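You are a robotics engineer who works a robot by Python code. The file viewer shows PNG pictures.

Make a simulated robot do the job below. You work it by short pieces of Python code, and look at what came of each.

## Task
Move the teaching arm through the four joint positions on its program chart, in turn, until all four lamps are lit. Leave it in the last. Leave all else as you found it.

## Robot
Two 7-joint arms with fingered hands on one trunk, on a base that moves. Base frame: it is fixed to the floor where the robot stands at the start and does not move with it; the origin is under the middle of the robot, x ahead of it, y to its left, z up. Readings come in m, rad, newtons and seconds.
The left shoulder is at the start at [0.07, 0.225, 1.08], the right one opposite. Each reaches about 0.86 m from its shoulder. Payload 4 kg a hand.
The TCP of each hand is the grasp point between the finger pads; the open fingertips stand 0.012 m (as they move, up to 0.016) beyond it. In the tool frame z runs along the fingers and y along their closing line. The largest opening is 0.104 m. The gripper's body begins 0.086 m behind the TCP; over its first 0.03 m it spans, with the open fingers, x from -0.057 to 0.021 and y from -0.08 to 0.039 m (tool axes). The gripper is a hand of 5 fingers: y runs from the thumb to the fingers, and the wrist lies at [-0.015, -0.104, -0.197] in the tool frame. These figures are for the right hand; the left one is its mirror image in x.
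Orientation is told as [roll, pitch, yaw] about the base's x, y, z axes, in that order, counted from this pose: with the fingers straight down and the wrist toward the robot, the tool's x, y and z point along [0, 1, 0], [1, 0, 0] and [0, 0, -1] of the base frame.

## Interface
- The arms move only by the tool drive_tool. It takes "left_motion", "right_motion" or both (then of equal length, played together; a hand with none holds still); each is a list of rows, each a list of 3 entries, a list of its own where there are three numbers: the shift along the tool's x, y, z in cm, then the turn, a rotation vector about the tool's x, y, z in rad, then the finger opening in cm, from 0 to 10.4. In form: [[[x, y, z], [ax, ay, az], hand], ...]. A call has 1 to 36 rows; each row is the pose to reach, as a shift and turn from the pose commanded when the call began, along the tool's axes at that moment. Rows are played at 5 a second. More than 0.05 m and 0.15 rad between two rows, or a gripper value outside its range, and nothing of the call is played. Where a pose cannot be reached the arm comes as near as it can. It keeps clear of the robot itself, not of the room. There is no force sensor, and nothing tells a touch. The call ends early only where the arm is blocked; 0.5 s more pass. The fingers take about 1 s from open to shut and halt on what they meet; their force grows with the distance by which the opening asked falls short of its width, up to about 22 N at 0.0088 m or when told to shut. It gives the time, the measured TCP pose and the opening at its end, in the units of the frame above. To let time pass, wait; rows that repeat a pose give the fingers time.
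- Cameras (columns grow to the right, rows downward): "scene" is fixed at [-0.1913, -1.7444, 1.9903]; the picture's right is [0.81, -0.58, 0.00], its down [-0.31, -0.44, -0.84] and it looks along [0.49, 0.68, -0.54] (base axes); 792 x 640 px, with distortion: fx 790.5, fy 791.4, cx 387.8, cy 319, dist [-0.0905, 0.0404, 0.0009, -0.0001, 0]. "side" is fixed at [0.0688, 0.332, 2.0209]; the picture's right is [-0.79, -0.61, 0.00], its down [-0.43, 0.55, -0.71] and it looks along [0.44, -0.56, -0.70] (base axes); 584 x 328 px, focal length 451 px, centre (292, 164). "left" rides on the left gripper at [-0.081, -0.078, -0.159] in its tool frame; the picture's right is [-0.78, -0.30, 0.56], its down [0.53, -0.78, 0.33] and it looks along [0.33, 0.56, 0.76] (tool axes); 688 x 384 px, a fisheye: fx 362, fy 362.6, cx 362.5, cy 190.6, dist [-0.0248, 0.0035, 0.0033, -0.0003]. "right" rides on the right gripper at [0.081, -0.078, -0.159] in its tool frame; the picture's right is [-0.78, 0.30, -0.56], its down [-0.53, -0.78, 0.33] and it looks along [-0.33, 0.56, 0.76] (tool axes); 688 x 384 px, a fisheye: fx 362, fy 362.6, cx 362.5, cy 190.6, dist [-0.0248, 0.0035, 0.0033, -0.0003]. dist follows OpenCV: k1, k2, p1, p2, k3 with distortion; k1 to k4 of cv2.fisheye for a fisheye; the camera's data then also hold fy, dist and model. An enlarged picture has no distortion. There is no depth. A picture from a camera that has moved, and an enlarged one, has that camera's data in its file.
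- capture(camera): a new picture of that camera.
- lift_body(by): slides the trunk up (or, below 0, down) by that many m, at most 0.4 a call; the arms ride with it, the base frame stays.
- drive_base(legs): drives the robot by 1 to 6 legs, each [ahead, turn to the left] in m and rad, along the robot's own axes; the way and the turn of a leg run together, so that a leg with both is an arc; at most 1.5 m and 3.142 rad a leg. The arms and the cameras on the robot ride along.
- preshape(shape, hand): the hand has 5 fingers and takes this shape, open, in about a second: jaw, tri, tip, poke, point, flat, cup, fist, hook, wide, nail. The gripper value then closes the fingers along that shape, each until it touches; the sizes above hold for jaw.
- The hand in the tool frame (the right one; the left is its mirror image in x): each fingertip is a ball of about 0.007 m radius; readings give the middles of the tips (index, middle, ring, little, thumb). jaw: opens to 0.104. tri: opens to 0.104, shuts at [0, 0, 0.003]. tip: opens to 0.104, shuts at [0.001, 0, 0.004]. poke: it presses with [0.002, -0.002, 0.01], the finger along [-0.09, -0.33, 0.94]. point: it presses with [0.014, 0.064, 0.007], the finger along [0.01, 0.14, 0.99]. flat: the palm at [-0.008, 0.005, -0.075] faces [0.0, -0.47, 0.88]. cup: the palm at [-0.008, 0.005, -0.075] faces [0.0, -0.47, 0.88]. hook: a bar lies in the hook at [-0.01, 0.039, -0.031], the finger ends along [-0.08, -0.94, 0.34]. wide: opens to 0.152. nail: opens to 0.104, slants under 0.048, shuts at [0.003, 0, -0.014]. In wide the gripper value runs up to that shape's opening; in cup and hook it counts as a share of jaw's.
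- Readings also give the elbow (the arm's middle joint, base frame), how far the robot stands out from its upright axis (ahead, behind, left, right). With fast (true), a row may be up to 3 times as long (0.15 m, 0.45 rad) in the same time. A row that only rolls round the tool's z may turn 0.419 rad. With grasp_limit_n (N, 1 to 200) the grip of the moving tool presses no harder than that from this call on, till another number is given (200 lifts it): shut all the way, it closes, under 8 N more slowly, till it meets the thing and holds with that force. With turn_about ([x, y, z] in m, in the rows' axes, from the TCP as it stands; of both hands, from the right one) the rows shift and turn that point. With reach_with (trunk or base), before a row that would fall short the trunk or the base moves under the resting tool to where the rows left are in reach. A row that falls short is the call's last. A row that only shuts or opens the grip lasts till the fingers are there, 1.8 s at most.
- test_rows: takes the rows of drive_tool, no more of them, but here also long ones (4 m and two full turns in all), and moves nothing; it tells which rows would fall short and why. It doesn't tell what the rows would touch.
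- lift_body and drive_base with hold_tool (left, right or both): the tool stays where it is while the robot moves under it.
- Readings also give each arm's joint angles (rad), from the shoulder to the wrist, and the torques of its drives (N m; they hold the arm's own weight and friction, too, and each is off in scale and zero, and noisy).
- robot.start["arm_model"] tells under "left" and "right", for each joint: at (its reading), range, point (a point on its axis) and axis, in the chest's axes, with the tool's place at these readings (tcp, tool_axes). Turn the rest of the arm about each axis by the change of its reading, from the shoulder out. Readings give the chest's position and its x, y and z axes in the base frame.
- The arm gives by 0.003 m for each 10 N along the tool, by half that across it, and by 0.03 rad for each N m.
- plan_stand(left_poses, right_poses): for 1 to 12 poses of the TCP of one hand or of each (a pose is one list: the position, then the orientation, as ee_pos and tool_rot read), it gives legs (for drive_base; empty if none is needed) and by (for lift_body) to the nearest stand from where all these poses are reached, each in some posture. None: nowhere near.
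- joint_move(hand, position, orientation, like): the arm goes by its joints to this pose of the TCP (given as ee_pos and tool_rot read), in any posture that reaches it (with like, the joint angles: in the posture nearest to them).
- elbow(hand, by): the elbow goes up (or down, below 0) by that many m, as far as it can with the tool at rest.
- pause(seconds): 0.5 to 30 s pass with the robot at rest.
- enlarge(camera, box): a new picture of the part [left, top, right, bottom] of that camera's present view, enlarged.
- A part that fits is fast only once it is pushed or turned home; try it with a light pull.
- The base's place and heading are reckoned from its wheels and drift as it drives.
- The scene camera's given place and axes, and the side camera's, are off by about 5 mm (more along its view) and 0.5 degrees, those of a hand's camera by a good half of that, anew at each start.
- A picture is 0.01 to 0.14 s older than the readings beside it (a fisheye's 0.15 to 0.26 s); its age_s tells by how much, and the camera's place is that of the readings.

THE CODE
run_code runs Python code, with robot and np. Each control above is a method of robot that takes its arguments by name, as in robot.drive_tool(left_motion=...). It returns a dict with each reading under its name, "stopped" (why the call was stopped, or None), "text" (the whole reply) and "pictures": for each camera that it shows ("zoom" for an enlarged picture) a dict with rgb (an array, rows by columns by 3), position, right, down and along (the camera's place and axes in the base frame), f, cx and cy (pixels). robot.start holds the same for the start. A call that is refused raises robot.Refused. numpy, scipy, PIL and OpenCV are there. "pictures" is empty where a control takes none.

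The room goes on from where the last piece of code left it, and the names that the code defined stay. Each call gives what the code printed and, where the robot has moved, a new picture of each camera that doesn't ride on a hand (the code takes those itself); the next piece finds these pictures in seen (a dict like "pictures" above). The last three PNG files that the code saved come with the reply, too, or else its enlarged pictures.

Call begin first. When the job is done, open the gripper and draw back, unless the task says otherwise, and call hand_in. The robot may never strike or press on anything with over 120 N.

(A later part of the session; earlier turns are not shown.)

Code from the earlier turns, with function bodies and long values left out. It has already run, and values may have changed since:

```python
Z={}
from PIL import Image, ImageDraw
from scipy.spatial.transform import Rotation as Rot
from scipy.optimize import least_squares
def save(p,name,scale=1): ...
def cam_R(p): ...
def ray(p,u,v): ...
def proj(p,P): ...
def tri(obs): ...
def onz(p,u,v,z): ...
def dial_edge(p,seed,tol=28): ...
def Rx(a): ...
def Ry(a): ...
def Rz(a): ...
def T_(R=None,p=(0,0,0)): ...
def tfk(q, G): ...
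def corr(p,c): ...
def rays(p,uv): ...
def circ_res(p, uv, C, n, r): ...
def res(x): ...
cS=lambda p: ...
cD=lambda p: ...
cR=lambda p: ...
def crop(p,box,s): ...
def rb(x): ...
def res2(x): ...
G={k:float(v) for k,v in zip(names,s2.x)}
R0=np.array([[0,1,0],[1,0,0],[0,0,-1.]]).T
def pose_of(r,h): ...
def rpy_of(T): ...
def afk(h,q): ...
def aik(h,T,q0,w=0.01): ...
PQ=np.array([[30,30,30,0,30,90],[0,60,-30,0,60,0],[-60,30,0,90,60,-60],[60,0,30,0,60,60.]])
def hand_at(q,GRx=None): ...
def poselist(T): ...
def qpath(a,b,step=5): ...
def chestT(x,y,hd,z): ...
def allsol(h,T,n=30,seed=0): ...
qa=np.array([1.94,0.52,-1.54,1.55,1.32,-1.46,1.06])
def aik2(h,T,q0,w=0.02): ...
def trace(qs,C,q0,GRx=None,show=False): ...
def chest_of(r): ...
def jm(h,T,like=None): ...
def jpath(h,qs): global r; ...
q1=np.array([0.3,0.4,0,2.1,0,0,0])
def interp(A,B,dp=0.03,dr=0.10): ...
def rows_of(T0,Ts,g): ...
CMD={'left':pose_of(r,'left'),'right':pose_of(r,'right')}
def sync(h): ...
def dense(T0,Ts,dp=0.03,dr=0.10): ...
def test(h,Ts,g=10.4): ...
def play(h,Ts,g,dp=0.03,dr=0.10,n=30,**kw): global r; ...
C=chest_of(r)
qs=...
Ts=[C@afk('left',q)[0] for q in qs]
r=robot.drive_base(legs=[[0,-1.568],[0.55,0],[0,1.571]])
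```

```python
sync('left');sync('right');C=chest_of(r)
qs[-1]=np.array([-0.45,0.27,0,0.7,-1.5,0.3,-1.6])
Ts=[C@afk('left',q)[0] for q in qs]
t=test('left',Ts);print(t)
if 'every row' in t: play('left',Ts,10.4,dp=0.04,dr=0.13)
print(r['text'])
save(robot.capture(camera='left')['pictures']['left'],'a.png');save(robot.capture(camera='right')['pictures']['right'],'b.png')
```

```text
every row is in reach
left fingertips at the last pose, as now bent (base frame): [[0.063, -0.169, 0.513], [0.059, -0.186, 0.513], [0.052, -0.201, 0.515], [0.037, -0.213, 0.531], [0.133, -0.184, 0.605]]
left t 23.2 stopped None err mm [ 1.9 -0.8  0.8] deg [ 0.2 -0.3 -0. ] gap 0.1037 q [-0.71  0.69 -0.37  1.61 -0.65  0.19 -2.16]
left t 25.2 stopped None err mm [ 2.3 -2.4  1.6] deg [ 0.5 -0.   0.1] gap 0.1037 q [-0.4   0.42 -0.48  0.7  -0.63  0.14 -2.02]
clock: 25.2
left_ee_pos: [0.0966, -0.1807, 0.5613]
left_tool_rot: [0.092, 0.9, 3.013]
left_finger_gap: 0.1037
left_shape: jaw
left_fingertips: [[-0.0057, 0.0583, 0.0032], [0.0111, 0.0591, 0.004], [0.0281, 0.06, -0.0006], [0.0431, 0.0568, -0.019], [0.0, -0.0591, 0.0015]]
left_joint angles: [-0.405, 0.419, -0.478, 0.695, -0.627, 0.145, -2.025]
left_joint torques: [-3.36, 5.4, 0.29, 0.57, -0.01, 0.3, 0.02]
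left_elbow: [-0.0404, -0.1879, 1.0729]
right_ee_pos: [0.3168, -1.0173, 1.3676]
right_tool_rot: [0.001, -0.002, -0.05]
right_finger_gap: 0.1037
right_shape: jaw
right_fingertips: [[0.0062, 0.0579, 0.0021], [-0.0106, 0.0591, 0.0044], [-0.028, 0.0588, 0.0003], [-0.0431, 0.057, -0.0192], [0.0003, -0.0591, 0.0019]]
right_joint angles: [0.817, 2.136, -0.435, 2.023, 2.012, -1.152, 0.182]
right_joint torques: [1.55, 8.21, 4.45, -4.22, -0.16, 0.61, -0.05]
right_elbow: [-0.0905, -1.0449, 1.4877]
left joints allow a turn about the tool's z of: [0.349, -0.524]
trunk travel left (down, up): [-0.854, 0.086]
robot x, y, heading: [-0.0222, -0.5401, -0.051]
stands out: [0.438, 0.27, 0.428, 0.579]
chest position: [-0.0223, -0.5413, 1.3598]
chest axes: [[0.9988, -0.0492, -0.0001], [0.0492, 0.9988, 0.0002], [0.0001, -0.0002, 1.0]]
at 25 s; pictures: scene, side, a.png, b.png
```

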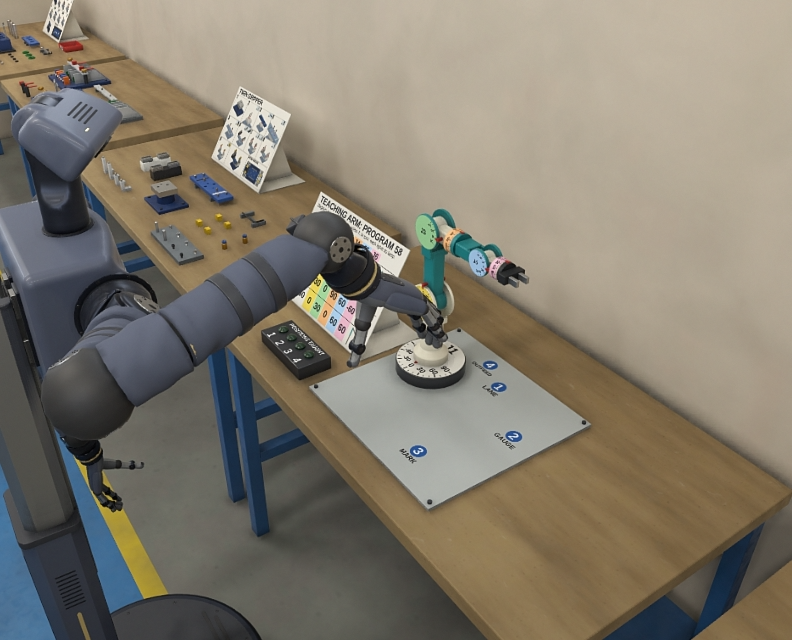

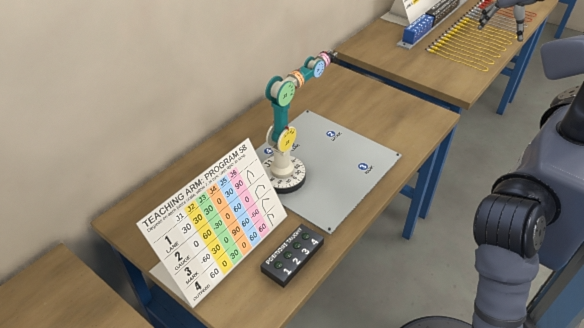

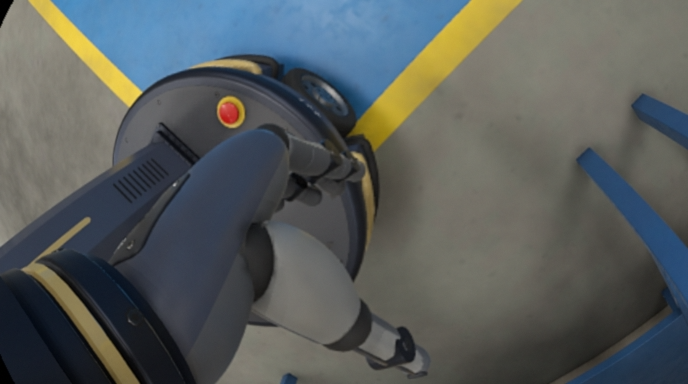

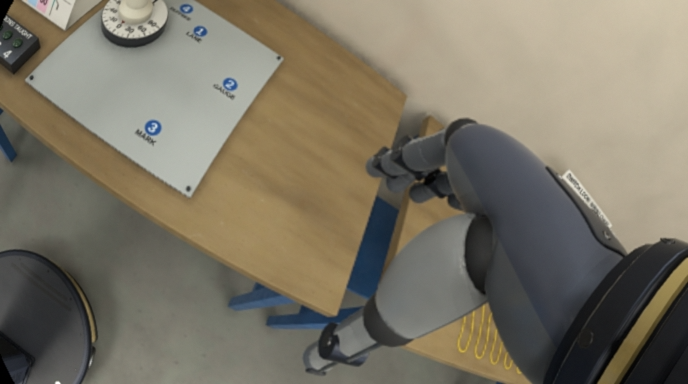

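```python
C=chest_of(r)
Tp=C@T_(R0,(0.56,-0.25,0.04))
q,e=aik2('right',np.linalg.inv(C)@Tp,qa);print(q,e)
try:
    r=jm('right',Tp,q);print(r['text']);sync('right')
except robot.Refused as e:
    print(e);print(test('right',[Tp]))
```

```text
[ 2.2091  0.8983 -1.6904  1.6919  1.551  -1.4467  0.7953] 0.0003306658162558187
clock: 28.2
left_ee_pos: [0.0967, -0.1806, 0.5611]
left_tool_rot: [0.093, 0.898, 3.014]
left_finger_gap: 0.1037
left_shape: jaw
left_fingertips: [[-0.0057, 0.0583, 0.0032], [0.0111, 0.0591, 0.004], [0.0281, 0.06, -0.0006], [0.0431, 0.0568, -0.019], [0.0, -0.0591, 0.0015]]
left_joint angles: [-0.4, 0.44, -0.534, 0.707, -0.487, 0.126, -2.112]
left_joint torques: [-3.47, 5.85, 0.42, 0.43, -0.08, 0.4, -0.05]
left_elbow: [-0.0341, -0.1835, 1.0714]
right_ee_pos: [0.5251, -0.817, 1.3998]
right_tool_rot: [-0.002, 0.002, -0.049]
right_finger_gap: 0.1038
right_shape: jaw
right_fingertips: [[0.0062, 0.0579, 0.0021], [-0.0106, 0.0591, 0.0044], [-0.028, 0.0588, 0.0003], [-0.0431, 0.057, -0.0192], [0.0003, -0.0591, 0.0019]]
right_joint angles: [2.145, 0.894, -1.6, 1.682, 1.517, -1.492, 0.789]
right_joint torques: [13.31, -3.72, 4.99, -2.97, -0.76, 0.4, -0.08]
right_elbow: [0.2101, -1.0257, 1.4791]
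trunk travel left (down, up): [-0.854, 0.086]
robot x, y, heading: [-0.0223, -0.5401, -0.051]
stands out: [0.637, 0.27, 0.433, 0.538]
chest position: [-0.0233, -0.5415, 1.3594]
chest axes: [[0.9988, -0.0492, 0.0001], [0.0492, 0.9988, -0.0003], [-0.0001, 0.0003, 1.0]]
at 28 s; pictures: scene, side
```

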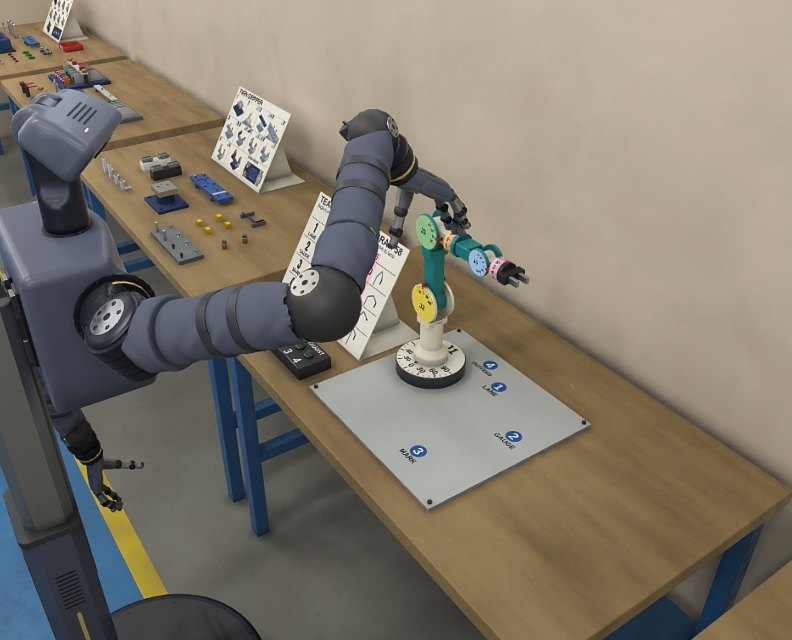

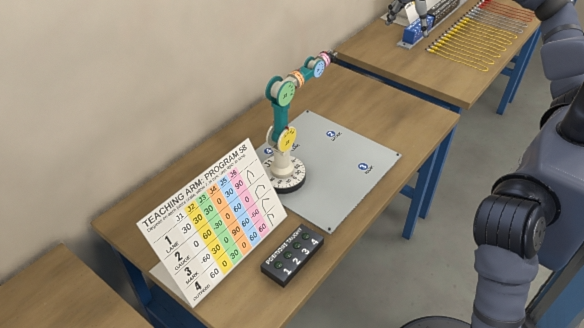

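```python
r=robot.drive_base(legs=[[0,0.05],[0.2,0]]); print(r['text']); sync('right');sync('left')
H1=robot.capture(camera='right')['pictures']['right'];save(H1,'a.png',1.5)
```

```text
clock: 30.6
left_ee_pos: [0.2784, -0.1755, 0.5608]
left_tool_rot: [0.096, 0.892, 3.068]
left_finger_gap: 0.1037
left_shape: jaw
left_fingertips: [[-0.0057, 0.0583, 0.0032], [0.0111, 0.0591, 0.004], [0.0281, 0.06, -0.0006], [0.0431, 0.0568, -0.019], [0.0, -0.0591, 0.0015]]
left_joint angles: [-0.396, 0.445, -0.552, 0.709, -0.483, 0.122, -2.098]
left_joint torques: [-3.14, 5.75, -0.32, 0.84, -0.08, 0.19, 0.06]
left_elbow: [0.1435, -0.1838, 1.0714]
right_ee_pos: [0.7422, -0.7891, 1.3979]
right_tool_rot: [-0.001, 0.005, 0.005]
right_finger_gap: 0.1038
right_shape: jaw
right_fingertips: [[0.0062, 0.0579, 0.0021], [-0.0106, 0.0591, 0.0044], [-0.028, 0.0588, 0.0003], [-0.0431, 0.057, -0.0192], [0.0003, -0.0591, 0.0019]]
right_joint angles: [2.143, 0.897, -1.599, 1.686, 1.517, -1.492, 0.789]
right_joint torques: [13.78, -4.1, 4.99, -2.88, -0.56, 0.36, -0.08]
right_elbow: [0.4357, -1.0137, 1.4779]
trunk travel left (down, up): [-0.854, 0.086]
robot x, y, heading: [0.1768, -0.5403, 0.005]
stands out: [0.64, 0.27, 0.433, 0.539]
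chest position: [0.179, -0.542, 1.3579]
chest axes: [[1.0, 0.0037, -0.0021], [-0.0037, 1.0, 0.0], [0.0021, 0.0, 1.0]]
at 31 s; pictures: scene, side, a.png
```

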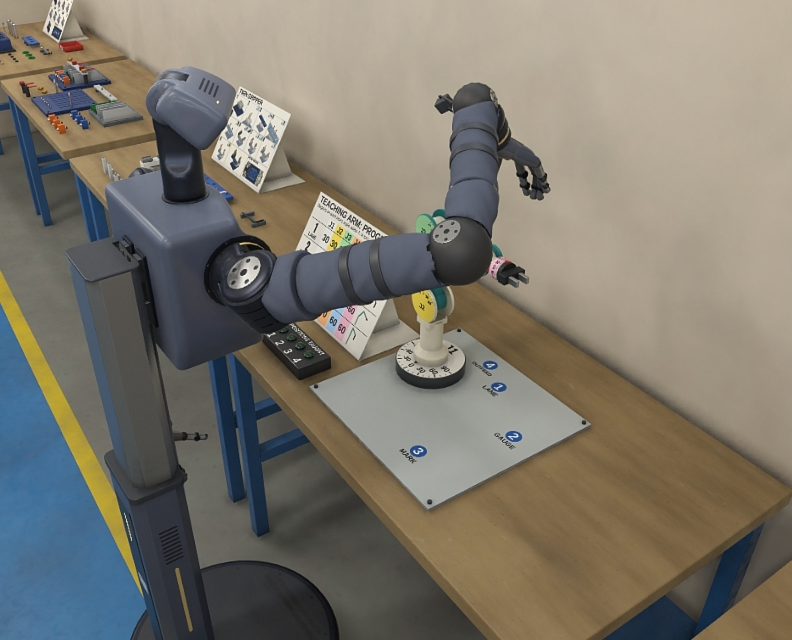

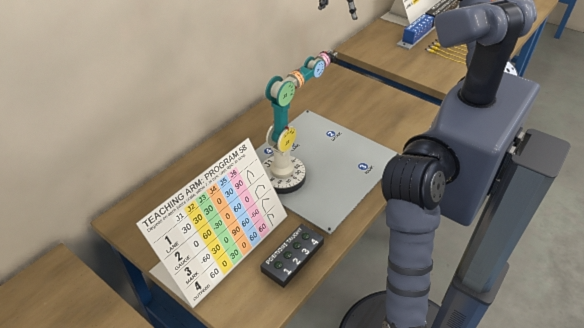

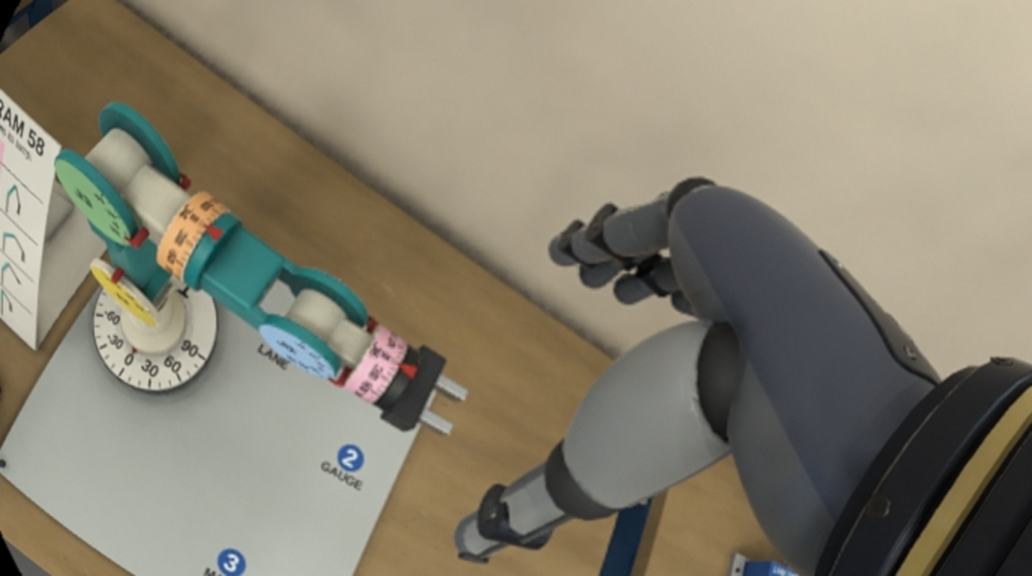

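```python
GW=dict(G)   # model in the frame of the fixed cameras
def circle(T,c,ax,rad,n=48):
    t=np.linspace(0,2*np.pi,n+1);P=np.zeros((n+1,3));i,j=[(1,2),(2,0),(0,1)][ax]
    P[:,i]=rad*np.cos(t);P[:,j]=rad*np.sin(t);P+=c
    return P@T[:3,:3].T+T[:3,3]
def boxl(T,lo,hi):
    o=[]
    for ax in range(3):
        i,j=[k for k in range(3) if k!=ax]
        for a in (lo,hi):
            for b in (lo,hi):
                P=np.zeros((2,3));P[:,i]=a[i];P[:,j]=b[j];P[:,ax]=[lo[ax],hi[ax]];o.append(P@T[:3,:3].T+T[:3,3])
    return o
def wire(q,G):
    F=tfk(q,G);B=T_(Rz(G['yaw']),(G['bx'],G['by'],0.889));o=[]
    for a in range(-90,91,30): o.append(np.array([[0,-0.068,0],[0,-0.08,0]])@(B[:3,:3]@Rz(a)).T+B[:3,3])
    for s_ in (-1,1):
        o+= [circle(F[0],(0,s_*G['w2'],0),1,G['r2']),circle(F[2],(0,s_*G['w3'],0),1,G['r3']),circle(F[4],(0,s_*G['w5'],0),1,G['r5'])]
        o+=boxl(F[5],(0.086,min(s_*0.0166,s_*0.0095),-0.0068),(0.110,max(s_*0.0166,s_*0.0095),0.0068))
    o+=boxl(F[5],(0.0665,-0.026,-0.01),(0.086,0.026,0.01))
    return o
def overlay(p,q,G,name,scale=1,extra=()):
    im=Image.fromarray(p['rgb']).resize((int(p['rgb'].shape[1]*scale),int(p['rgb'].shape[0]*scale)),Image.BICUBIC);d=ImageDraw.Draw(im)
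    for P in list(wire(q,G))+list(extra):
        if ((P-p['position'])@p['along']).min()<0.02: continue
        uv=(proj(p,P)+0.5)*scale-0.5;d.line([tuple(x) for x in uv],fill=(255,0,255),width=1)
    im.save(name)
Z['h1']=robot.enlarge(camera='right',box=[200,190,330,310])['pictures']['zoom']
Z['h2']=robot.enlarge(camera='right',box=[20,60,200,280])['pictures']['zoom']
overlay(Z['h1'],[0]*6,G,'a.png',1.4);overlay(Z['h2'],[0]*6,G,'b.png',1.4);overlay(H1,[0]*6,G,'c.png',1.5)
```

```text
at 31 s; pictures: a.png, b.png, c.png
```

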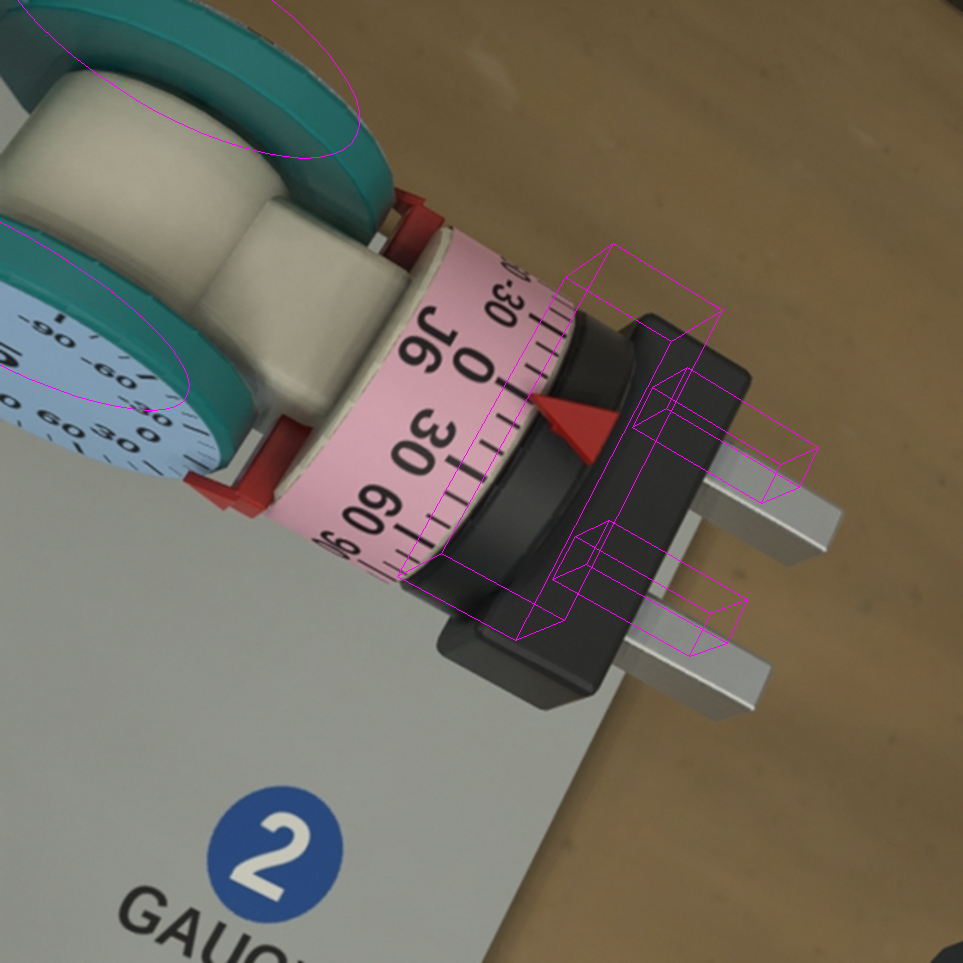

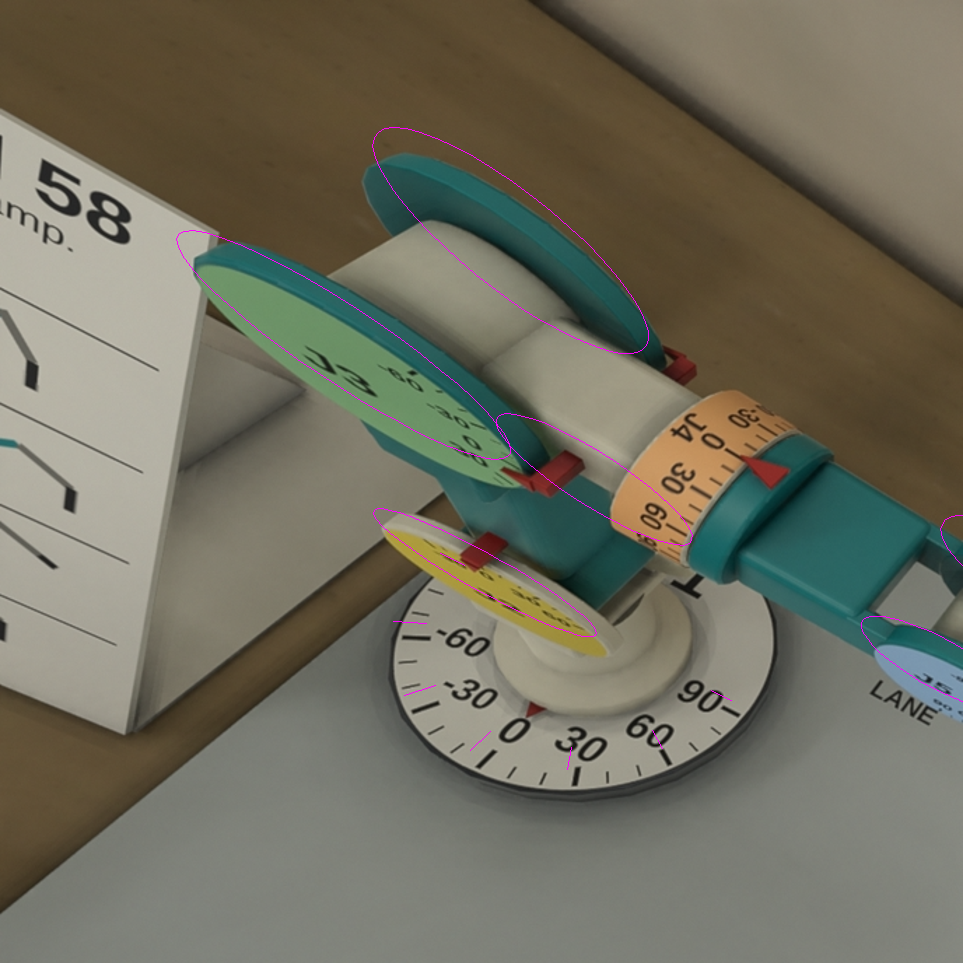

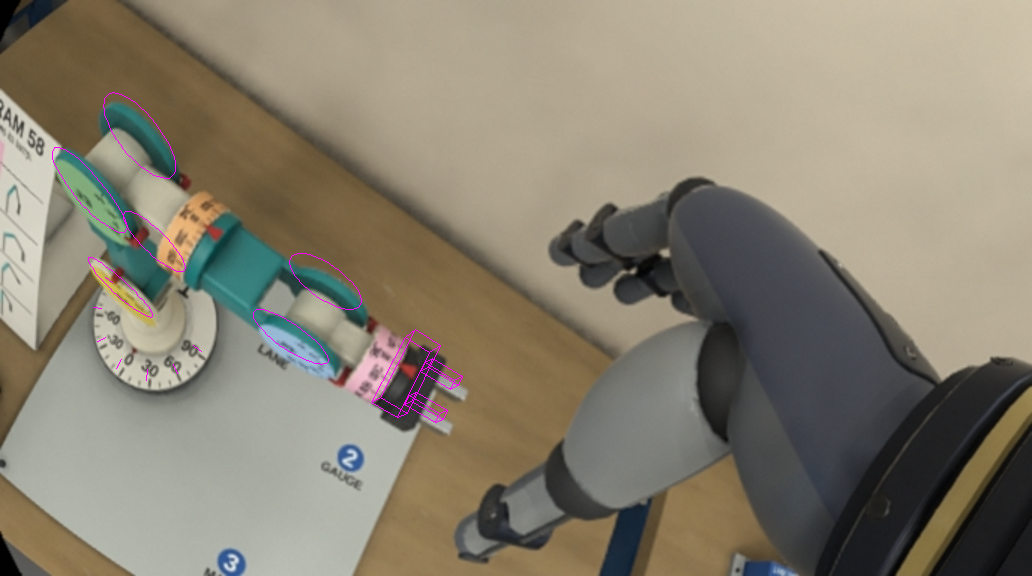

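```python
BL=[0.0665,0.086]
def blk(i,j,k): return (5,(BL[i],j*0.026,k*0.01))
def fin(j,k): return (5,(0.110,j*0.0166,k*0.0068))
def tick(a): return (-1,tuple(Rz(a)@[0,-0.08,0.889-1.05]))
def wpt(P): return (-1,tuple(Rz(GW['yaw']).T@(np.array(P)-[GW['bx'],GW['by'],GW['z2']])))
LAB2=wpt((0.7797,-0.8405,0.858));LAB1=wpt((0.8704,-0.6899,0.858))
def pt3(f,q,G):
    T=T_(Rz(G['yaw']),(G['bx'],G['by'],G['z2'])) if f[0]<0 else tfk(q,G)[f[0]]
    return T[:3,:3]@f[1]+T[:3,3]
OB=[('h1',f,u/1.4,v/1.4) for f,u,v in [(blk(1,1,1),752,375),(blk(1,-1,1),596,692),(blk(1,-1,-1),546,711),(blk(0,-1,-1),436,648),(blk(0,1,1),651,313),(fin(1,1),845,511),(fin(-1,1),754,708),(fin(-1,-1),717,721),(LAB2,275,854)]]
OB+=[('h2',tick(a),u/1.4,v/1.4) for a,u,v in [(-60,400,637),(-30,413,714),(0,479,768),(30,575,786),(60,671,765),(90,740,714)]]
def corr_h(p,c):
    # correction in the camera's own axes
    R=cam_R(p);return corr(p,np.r_[R@c[:3],R@c[3:]])
def fitG(OB):
    def f(x):
        g=dict(G,bx=x[0],by=x[1],z2=x[2],yaw=x[3]);o=[]
        for n,ft,u,v in OB:
            p=corr_h(Z[n],x[4:]);P=pt3(ft,[0]*6,g);o.append((proj(p,P)[0]-[u,v])*np.linalg.norm(P-p['position'])/p['f']/0.0007)
        return np.r_[np.concatenate(o),x[4:7]/0.003,x[7:]/0.005,(x[2]-1.05)/0.002]
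    s=least_squares(f,[G['bx'],G['by'],G['z2'],G['yaw'],0,0,0,0,0,0],x_scale=[.01,.01,.01,1]+[.01]*6);print(s.x,s.fun.round(1));return s.x
x=fitG(OB);G.update(bx=x[0],by=x[1],z2=x[2],yaw=x[3]);HC=x[4:]
Tg=hand_at([0]*6);print(Tg)
play('right',[Tg@T_(None,(0,0,-0.075))],8.5)
H2=robot.capture(camera='right')['pictures']['right'];overlay(corr_h(H2,HC),[0]*6,G,'a.png',1.5)
```

```text
[  0.7795  -0.5466   1.0498 -91.0335   0.0003  -0.0001  -0.0003  -0.0009
   0.0009  -0.001 ] [ 0.4  0.3  0.3  0.1  0.2 -0.5 -1.3 -0.5 -1.2 -0.7  0.8  0.3  1.   0.9
  0.8  0.3  0.6 -1.   2.5  1.7 -0.4 -1.1 -0.9 -0.1 -0.2 -0.4 -1.  -0.6
 -1.6  1.2  0.1 -0.  -0.1 -0.2  0.2 -0.2 -0.1]
[[ 0.018   0.9998  0.      0.7751]
 [ 0.9998 -0.018   0.     -0.7896]
 [ 0.      0.     -1.      1.2298]
 [ 0.      0.      0.      1.    ]]
right t 32.0 stopped None err mm [ 1.  -2.6 -1.6] deg [-0.1 -0.1 -0.1] gap 0.0857 q [ 1.99  0.91 -1.69  1.73  1.37 -1.31  0.87]
at 32 s; pictures: scene, side, a.png
```

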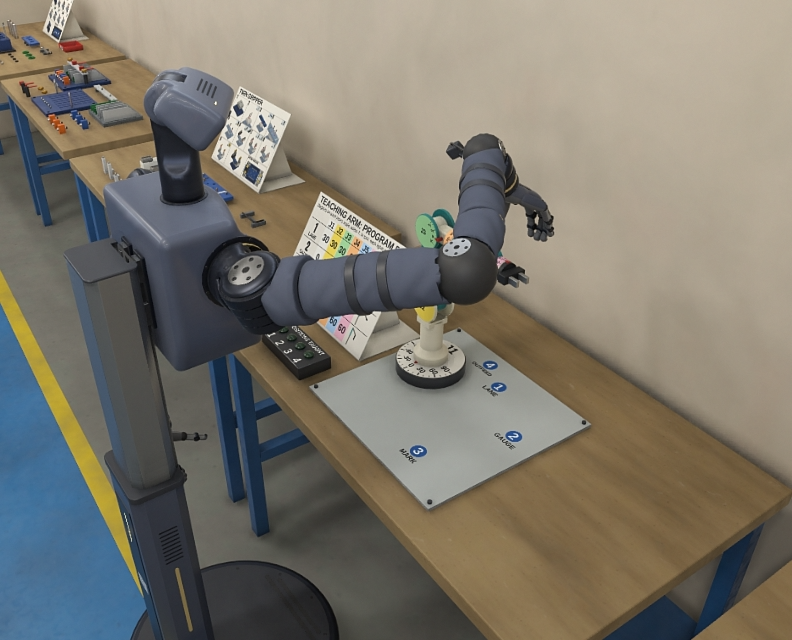

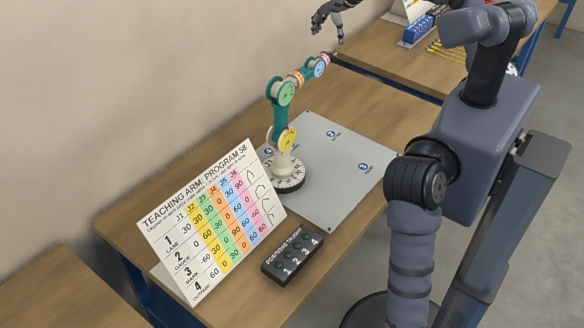

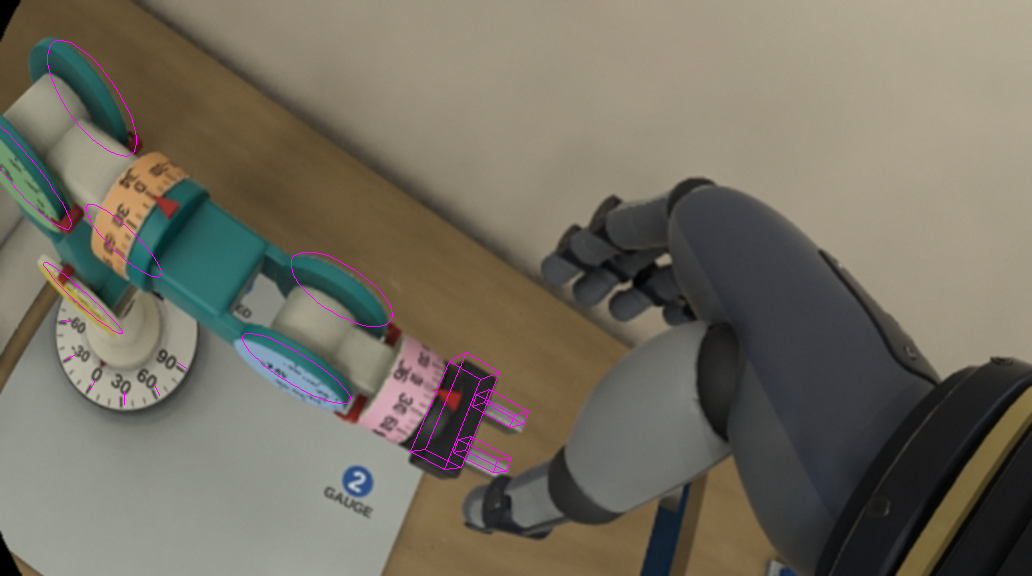

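```python
r=robot.pause(seconds=1.0);print(r['right_ee_pos'],r['right_tool_rot'],r['chest position'],r['chest axes'],r['right_fingertips'])
Z['h3']=robot.enlarge(camera='right',box=[220,200,370,340])['pictures']['zoom']
Z['h4']=robot.enlarge(camera='right',box=[10,90,190,290])['pictures']['zoom']
overlay(corr_h(Z['h3'],HC),[0]*6,G,'a.png',1.4);overlay(corr_h(Z['h4'],HC),[0]*6,G,'b.png',1.4)
```

```text
[0.7715, -0.7902, 1.3067] [0.0, -0.002, -0.016] [0.1762, -0.5405, 1.3566] [[1.0, 0.0037, -0.0002], [-0.0037, 1.0, 0.0], [0.0002, 0.0, 1.0]] [[0.0061, 0.0489, 0.0036], [-0.0111, 0.0491, 0.0035], [-0.0273, 0.0497, -0.0006], [-0.043, 0.0513, -0.016], [0.0003, -0.0501, 0.0035]]
at 33 s; pictures: scene, side, a.png, b.png
```

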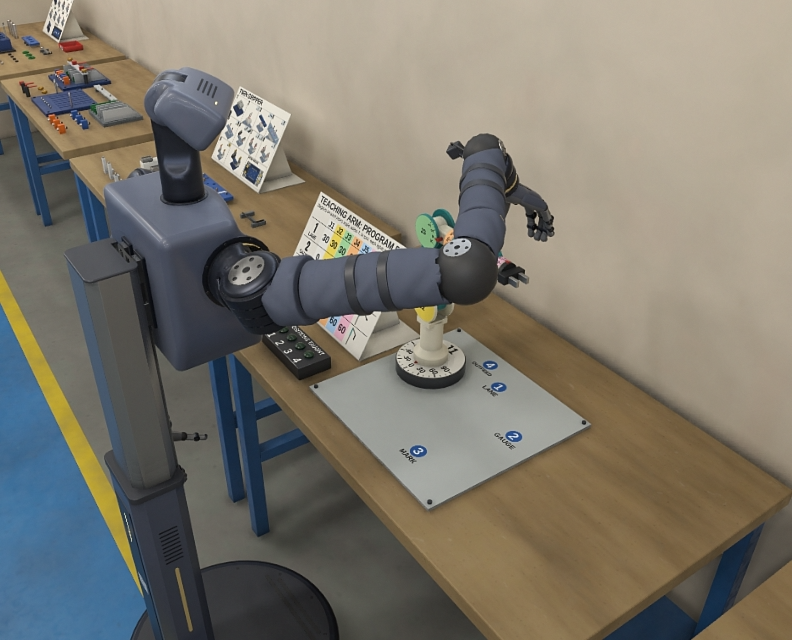

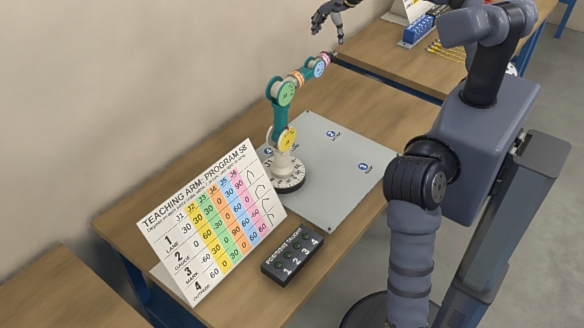

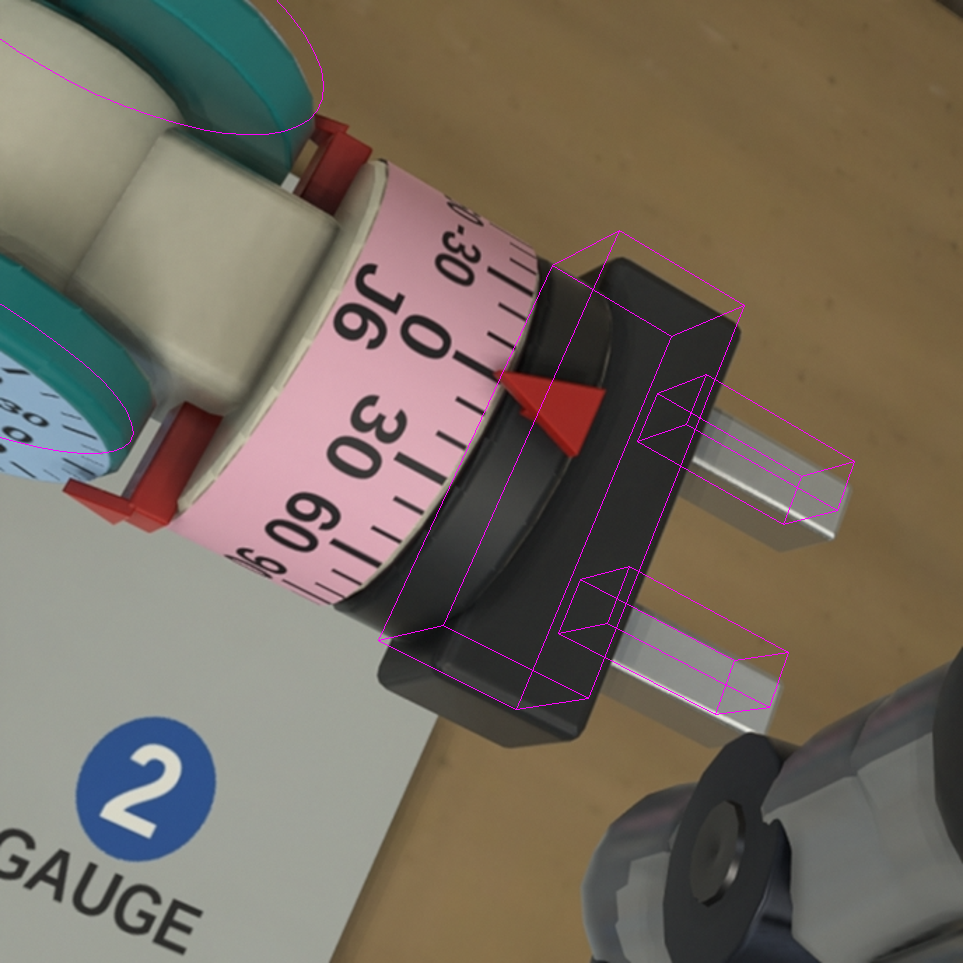

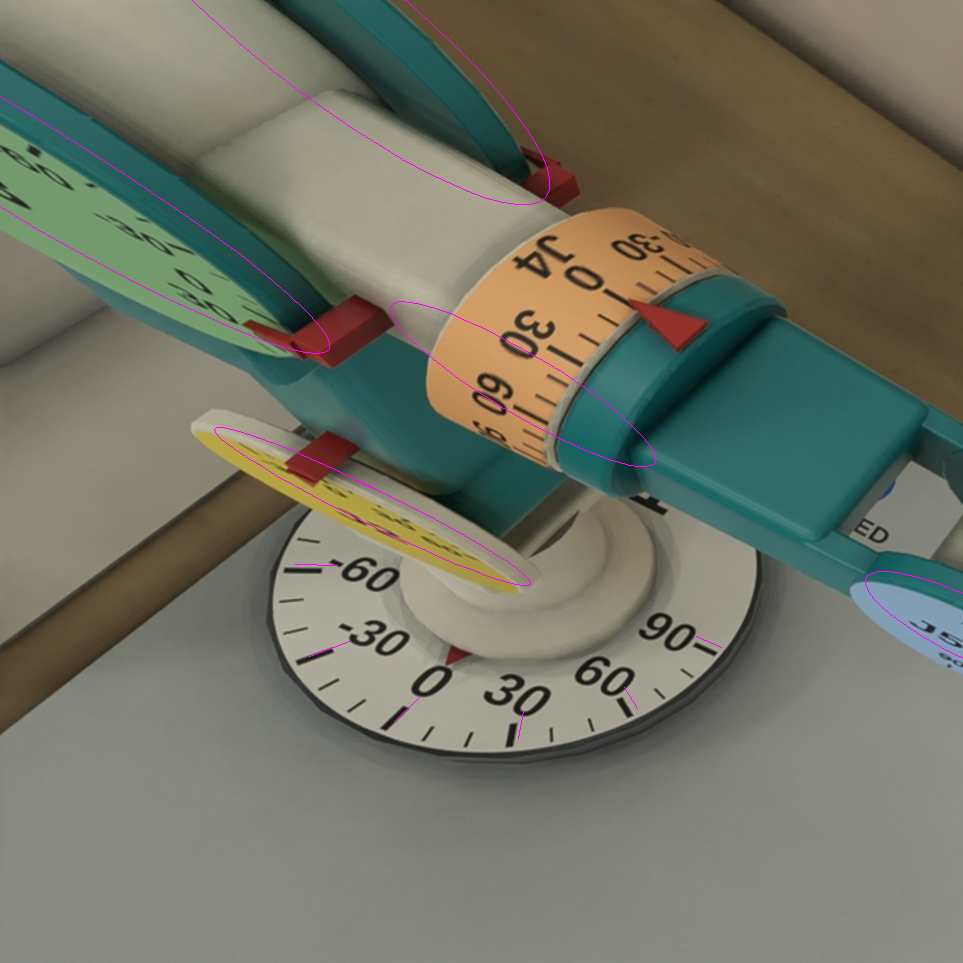

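```python
OB2=[('h3',f,u/1.4,v/1.4) for f,u,v in [(blk(1,1,1),743,329),(blk(1,-1,1),582,737),(blk(1,-1,-1),509,749),(blk(0,-1,-1),375,681),(blk(0,1,1),621,255),(fin(1,1),852,486),(fin(-1,-1),710,747),(LAB2,146,789)]]
OB2+=[('h4',tick(a),u/1.4,v/1.4) for a,u,v in [(-60,284,570),(-30,297,663),(0,385,728),(30,509,747),(60,631,716),(90,717,653)]]
x=fitG(OB2);G.update(bx=x[0],by=x[1],z2=x[2],yaw=x[3]);HC=x[4:]
sync('right')
GR=T_(np.array([[-1,0,0],[0,1,0],[0,0,-1.]]).T,(0.0735,0,0.002))
qA=np.array([0,0,0,0,30,0.])
pth=[np.zeros(6)]+qpath(np.zeros(6),qA,15)+qpath(qA,PQ[0],10)+qpath(PQ[0],PQ[1],15)+qpath(PQ[1],PQ[2],15)+qpath(PQ[2],PQ[3],15)
print(len(pth));print(test('right',[hand_at(q) for q in pth],5))
```

```text
[  0.7756  -0.546    1.0508 -91.2208  -0.0011   0.0006   0.0014  -0.0005
  -0.0003  -0.0002] [ 0.3  0.5  0.3 -0.   0.3 -0.7 -1.  -1.  -0.7  0.1  0.9  0.8  0.7  0.5
  0.2 -0.5  0.9  0.4  0.8 -0.1 -1.   0.7  0.4 -0.8 -0.6 -0.1 -1.6  0.3
 -0.4  0.2  0.5 -0.1 -0.1 -0.   0.4]
32
every row is in reach
right fingertips at the last pose, as now bent (base frame): [[0.951, -0.621, 1.078], [0.951, -0.621, 1.061], [0.952, -0.625, 1.045], [0.953, -0.641, 1.029], [0.852, -0.62, 1.072]]
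at 33 s; pictures: scene, side
```

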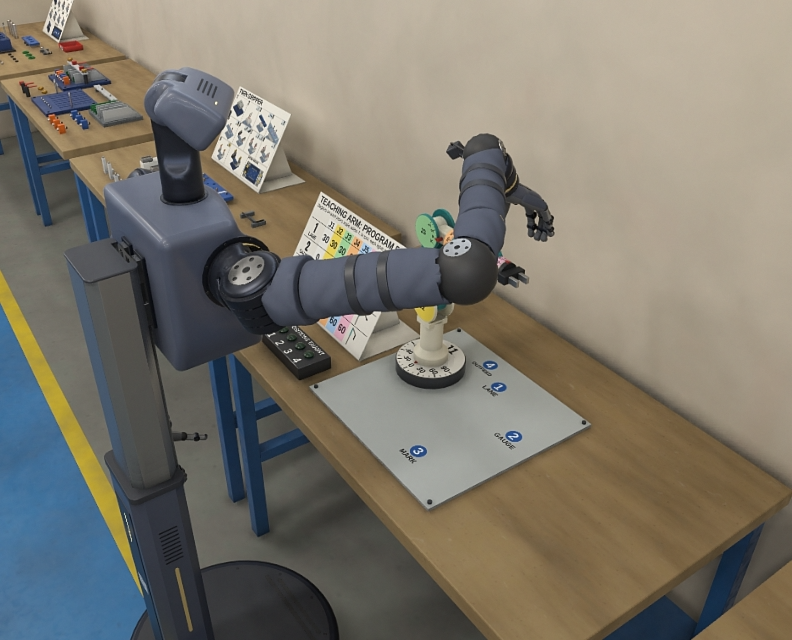

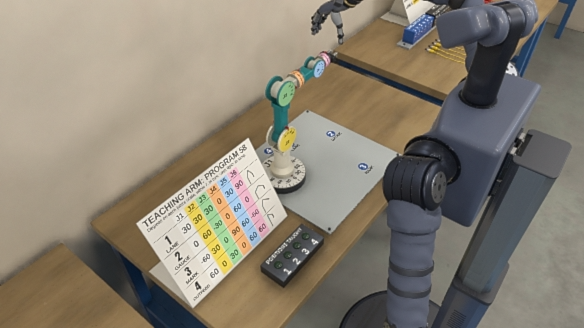

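```python
r=robot.preshape(shape='tri',hand='right');print(r['right_fingertips'],r['right_finger_gap'])
GR=T_(np.array([[-1,0,0],[0,1,0],[0,0,-1.]]).T,(0.072,0,0.002))
Tg=hand_at([0]*6)
play('right',[Tg@T_(None,(0,0,-0.06)),Tg@T_(None,(0,0,-0.03))],8.0,dp=0.015)
r=robot.pause(seconds=0.5)
print(r['right_fingertips'],r['right_finger_gap'], np.linalg.inv(CMD['right'])@pose_of(r,'right'))
H=robot.capture(camera='right')['pictures']['right'];overlay(corr_h(H,HC),[0]*6,G,'a.png',1.5)
save(robot.enlarge(camera='side',box=[285,10,382,90])['pictures']['zoom'],'b.png',1.5)
save(robot.enlarge(camera='scene',box=[460,190,592,320])['pictures']['zoom'],'c.png')
```

```text
[[0.0088, 0.0596, 0.0033], [-0.0094, 0.0596, 0.0048], [-0.0253, -0.0071, -0.0504], [-0.0375, -0.01, -0.0556], [-0.0008, -0.0588, 0.0014]] 0.097
right t 35.3 stopped None err mm [ 0.3  1.1 -0.5] deg [-0.1 -0.1  0.3] gap 0.0801 q [ 1.92  0.94 -1.71  1.79  1.29 -1.26  0.94]
[[0.0084, 0.0479, 0.0042], [-0.0088, 0.0472, 0.0041], [-0.0247, -0.007, -0.0549], [-0.0359, -0.008, -0.0615], [-0.0003, -0.0481, 0.0032]] 0.0801 [[ 1.     -0.0047 -0.      0.0007]
 [ 0.0047  1.      0.001   0.0007]
 [ 0.     -0.001   1.     -0.0003]
 [ 0.      0.      0.      1.    ]]
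at 36 s; pictures: scene, side, a.png, b.png, c.png
```

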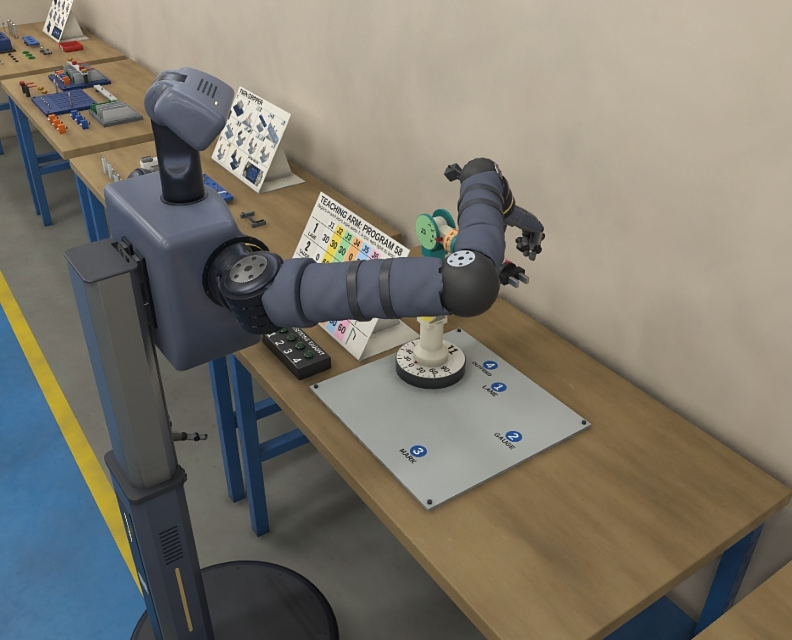

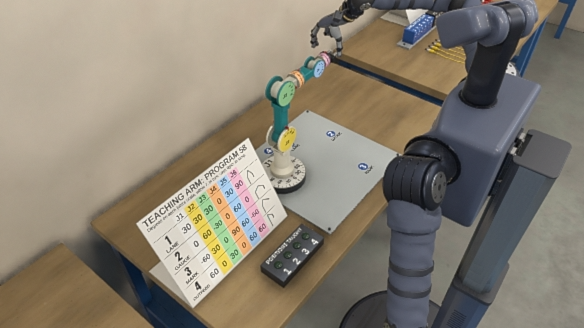

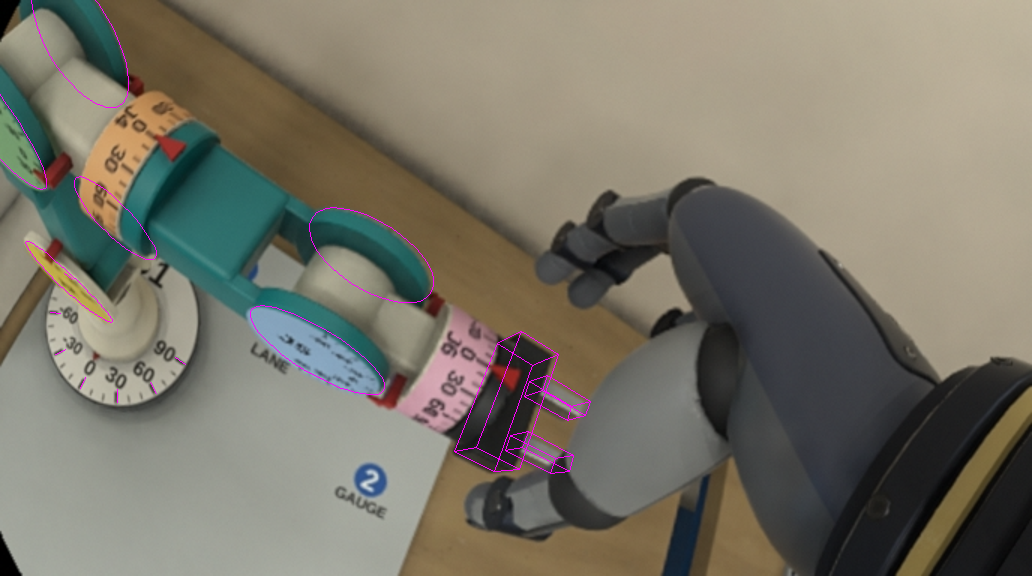

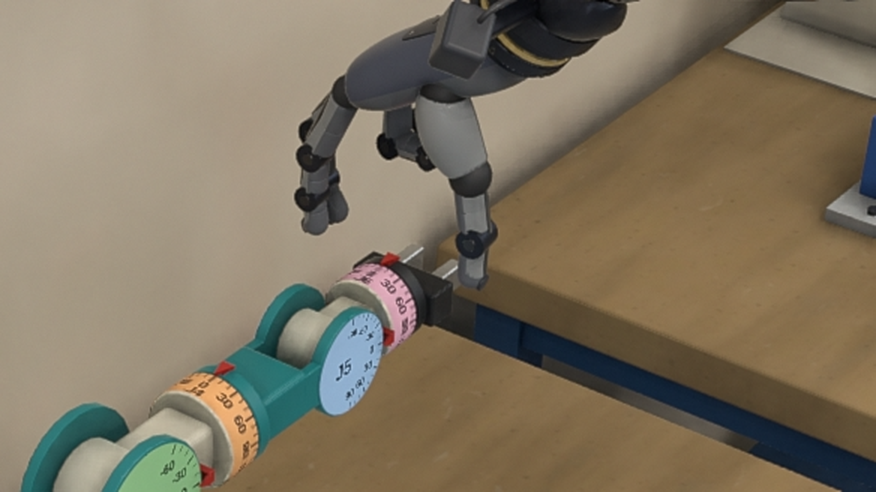

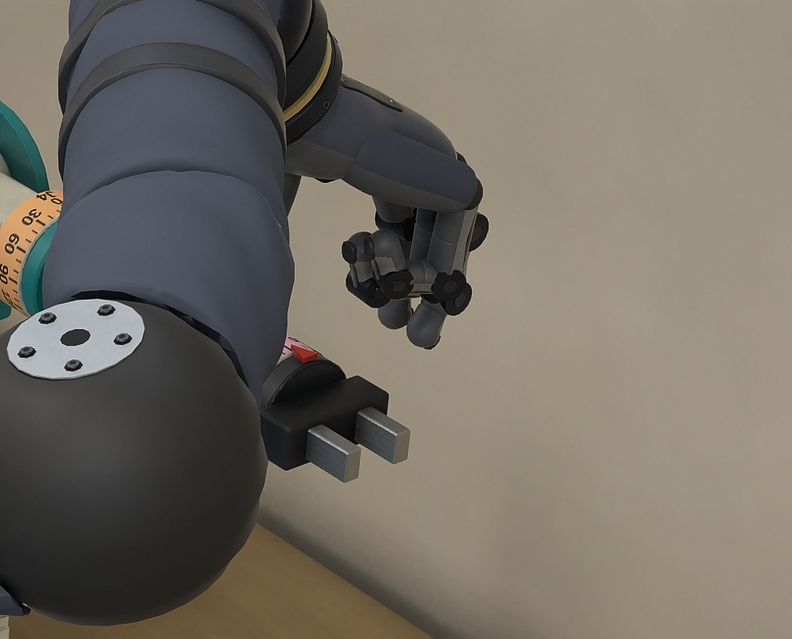

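```python
GR=T_(np.array([[-1,0,0],[0,1,0],[0,0,-1.]]).T,(0.074,0,0.003))
Tg=hand_at([0]*6)
play('right',[Tg],7.5,dp=0.01)
play('right',[Tg,Tg],6.2)
print(r['right_fingertips'])
save(robot.enlarge(camera='right',box=[240,130,440,350])['pictures']['zoom'],'a.png',1.3)
tq0=np.array(r['right_joint torques'])
play('right',[Tg],0)
r=robot.pause(seconds=0.5)
print(r['text'])
p=robot.enlarge(camera='right',box=[240,130,440,350])['pictures']['zoom'];overlay(corr_h(p,HC),[0]*6,G,'b.png',1.3)
save(robot.enlarge(camera='side',box=[285,10,382,90])['pictures']['zoom'],'c.png',1.5)
```

```text
right t 36.7 stopped None err mm [ 0.3 -0.4 -0.3] deg [-0.2 -0.   0.3] gap 0.0763 q [ 1.86  0.95 -1.72  1.82  1.23 -1.22  0.97]
right t 38.0 stopped None err mm [ 0.6 -0.5 -0.1] deg [-0.1 -0.   0.3] gap 0.0623 q [ 1.86  0.95 -1.72  1.82  1.23 -1.22  0.97]
[[0.0085, 0.0393, 0.0029], [-0.0087, 0.0379, 0.0036], [-0.0251, -0.007, -0.0559], [-0.0359, -0.008, -0.0615], [-0.0004, -0.0386, 0.0027]]
right t 39.1 stopped None err mm [ 0.6  0.1 -0.1] deg [-0.1 -0.   0.3] gap 0.0499 q [ 1.86  0.95 -1.72  1.82  1.23 -1.22  0.97]
clock: 39.6
left_ee_pos: [0.2774, -0.1757, 0.5608]
left_tool_rot: [0.096, 0.892, 3.07]
left_finger_gap: 0.1037
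left_shape: jaw
left_fingertips: [[-0.0057, 0.0583, 0.0032], [0.0111, 0.0591, 0.004], [0.0281, 0.06, -0.0006], [0.0431, 0.0568, -0.019], [0.0, -0.0591, 0.0015]]
left_joint angles: [-0.4, 0.45, -0.555, 0.721, -0.482, 0.117, -2.094]
left_joint torques: [-2.93, 6.34, 0.63, 0.85, -0.12, 0.39, -0.06]
left_elbow: [0.1427, -0.1827, 1.075]
right_ee_pos: [0.77, -0.7882, 1.2334]
right_tool_rot: [-0.002, -0.004, -0.021]
right_finger_gap: 0.0434
right_shape: tri
right_fingertips: [[0.0093, 0.0256, 0.0042], [-0.01, 0.0309, 0.0039], [-0.0261, -0.0069, -0.06], [-0.0356, -0.0066, -0.0657], [-0.0013, -0.0317, 0.0031]]
right_joint angles: [1.859, 0.955, -1.723, 1.819, 1.232, -1.213, 0.965]
right_joint torques: [14.81, -0.46, 5.42, -2.54, -1.01, 0.03, -0.05]
right_elbow: [0.4458, -1.0251, 1.4139]
trunk travel left (down, up): [-0.854, 0.086]
robot x, y, heading: [0.1766, -0.5403, 0.005]
stands out: [0.658, 0.27, 0.435, 0.553]
chest position: [0.1765, -0.5396, 1.358]
chest axes: [[1.0, 0.0039, -0.0002], [-0.0039, 1.0, -0.0006], [0.0002, 0.0006, 1.0]]
at 40 s; pictures: scene, side, a.png, b.png, c.png
```

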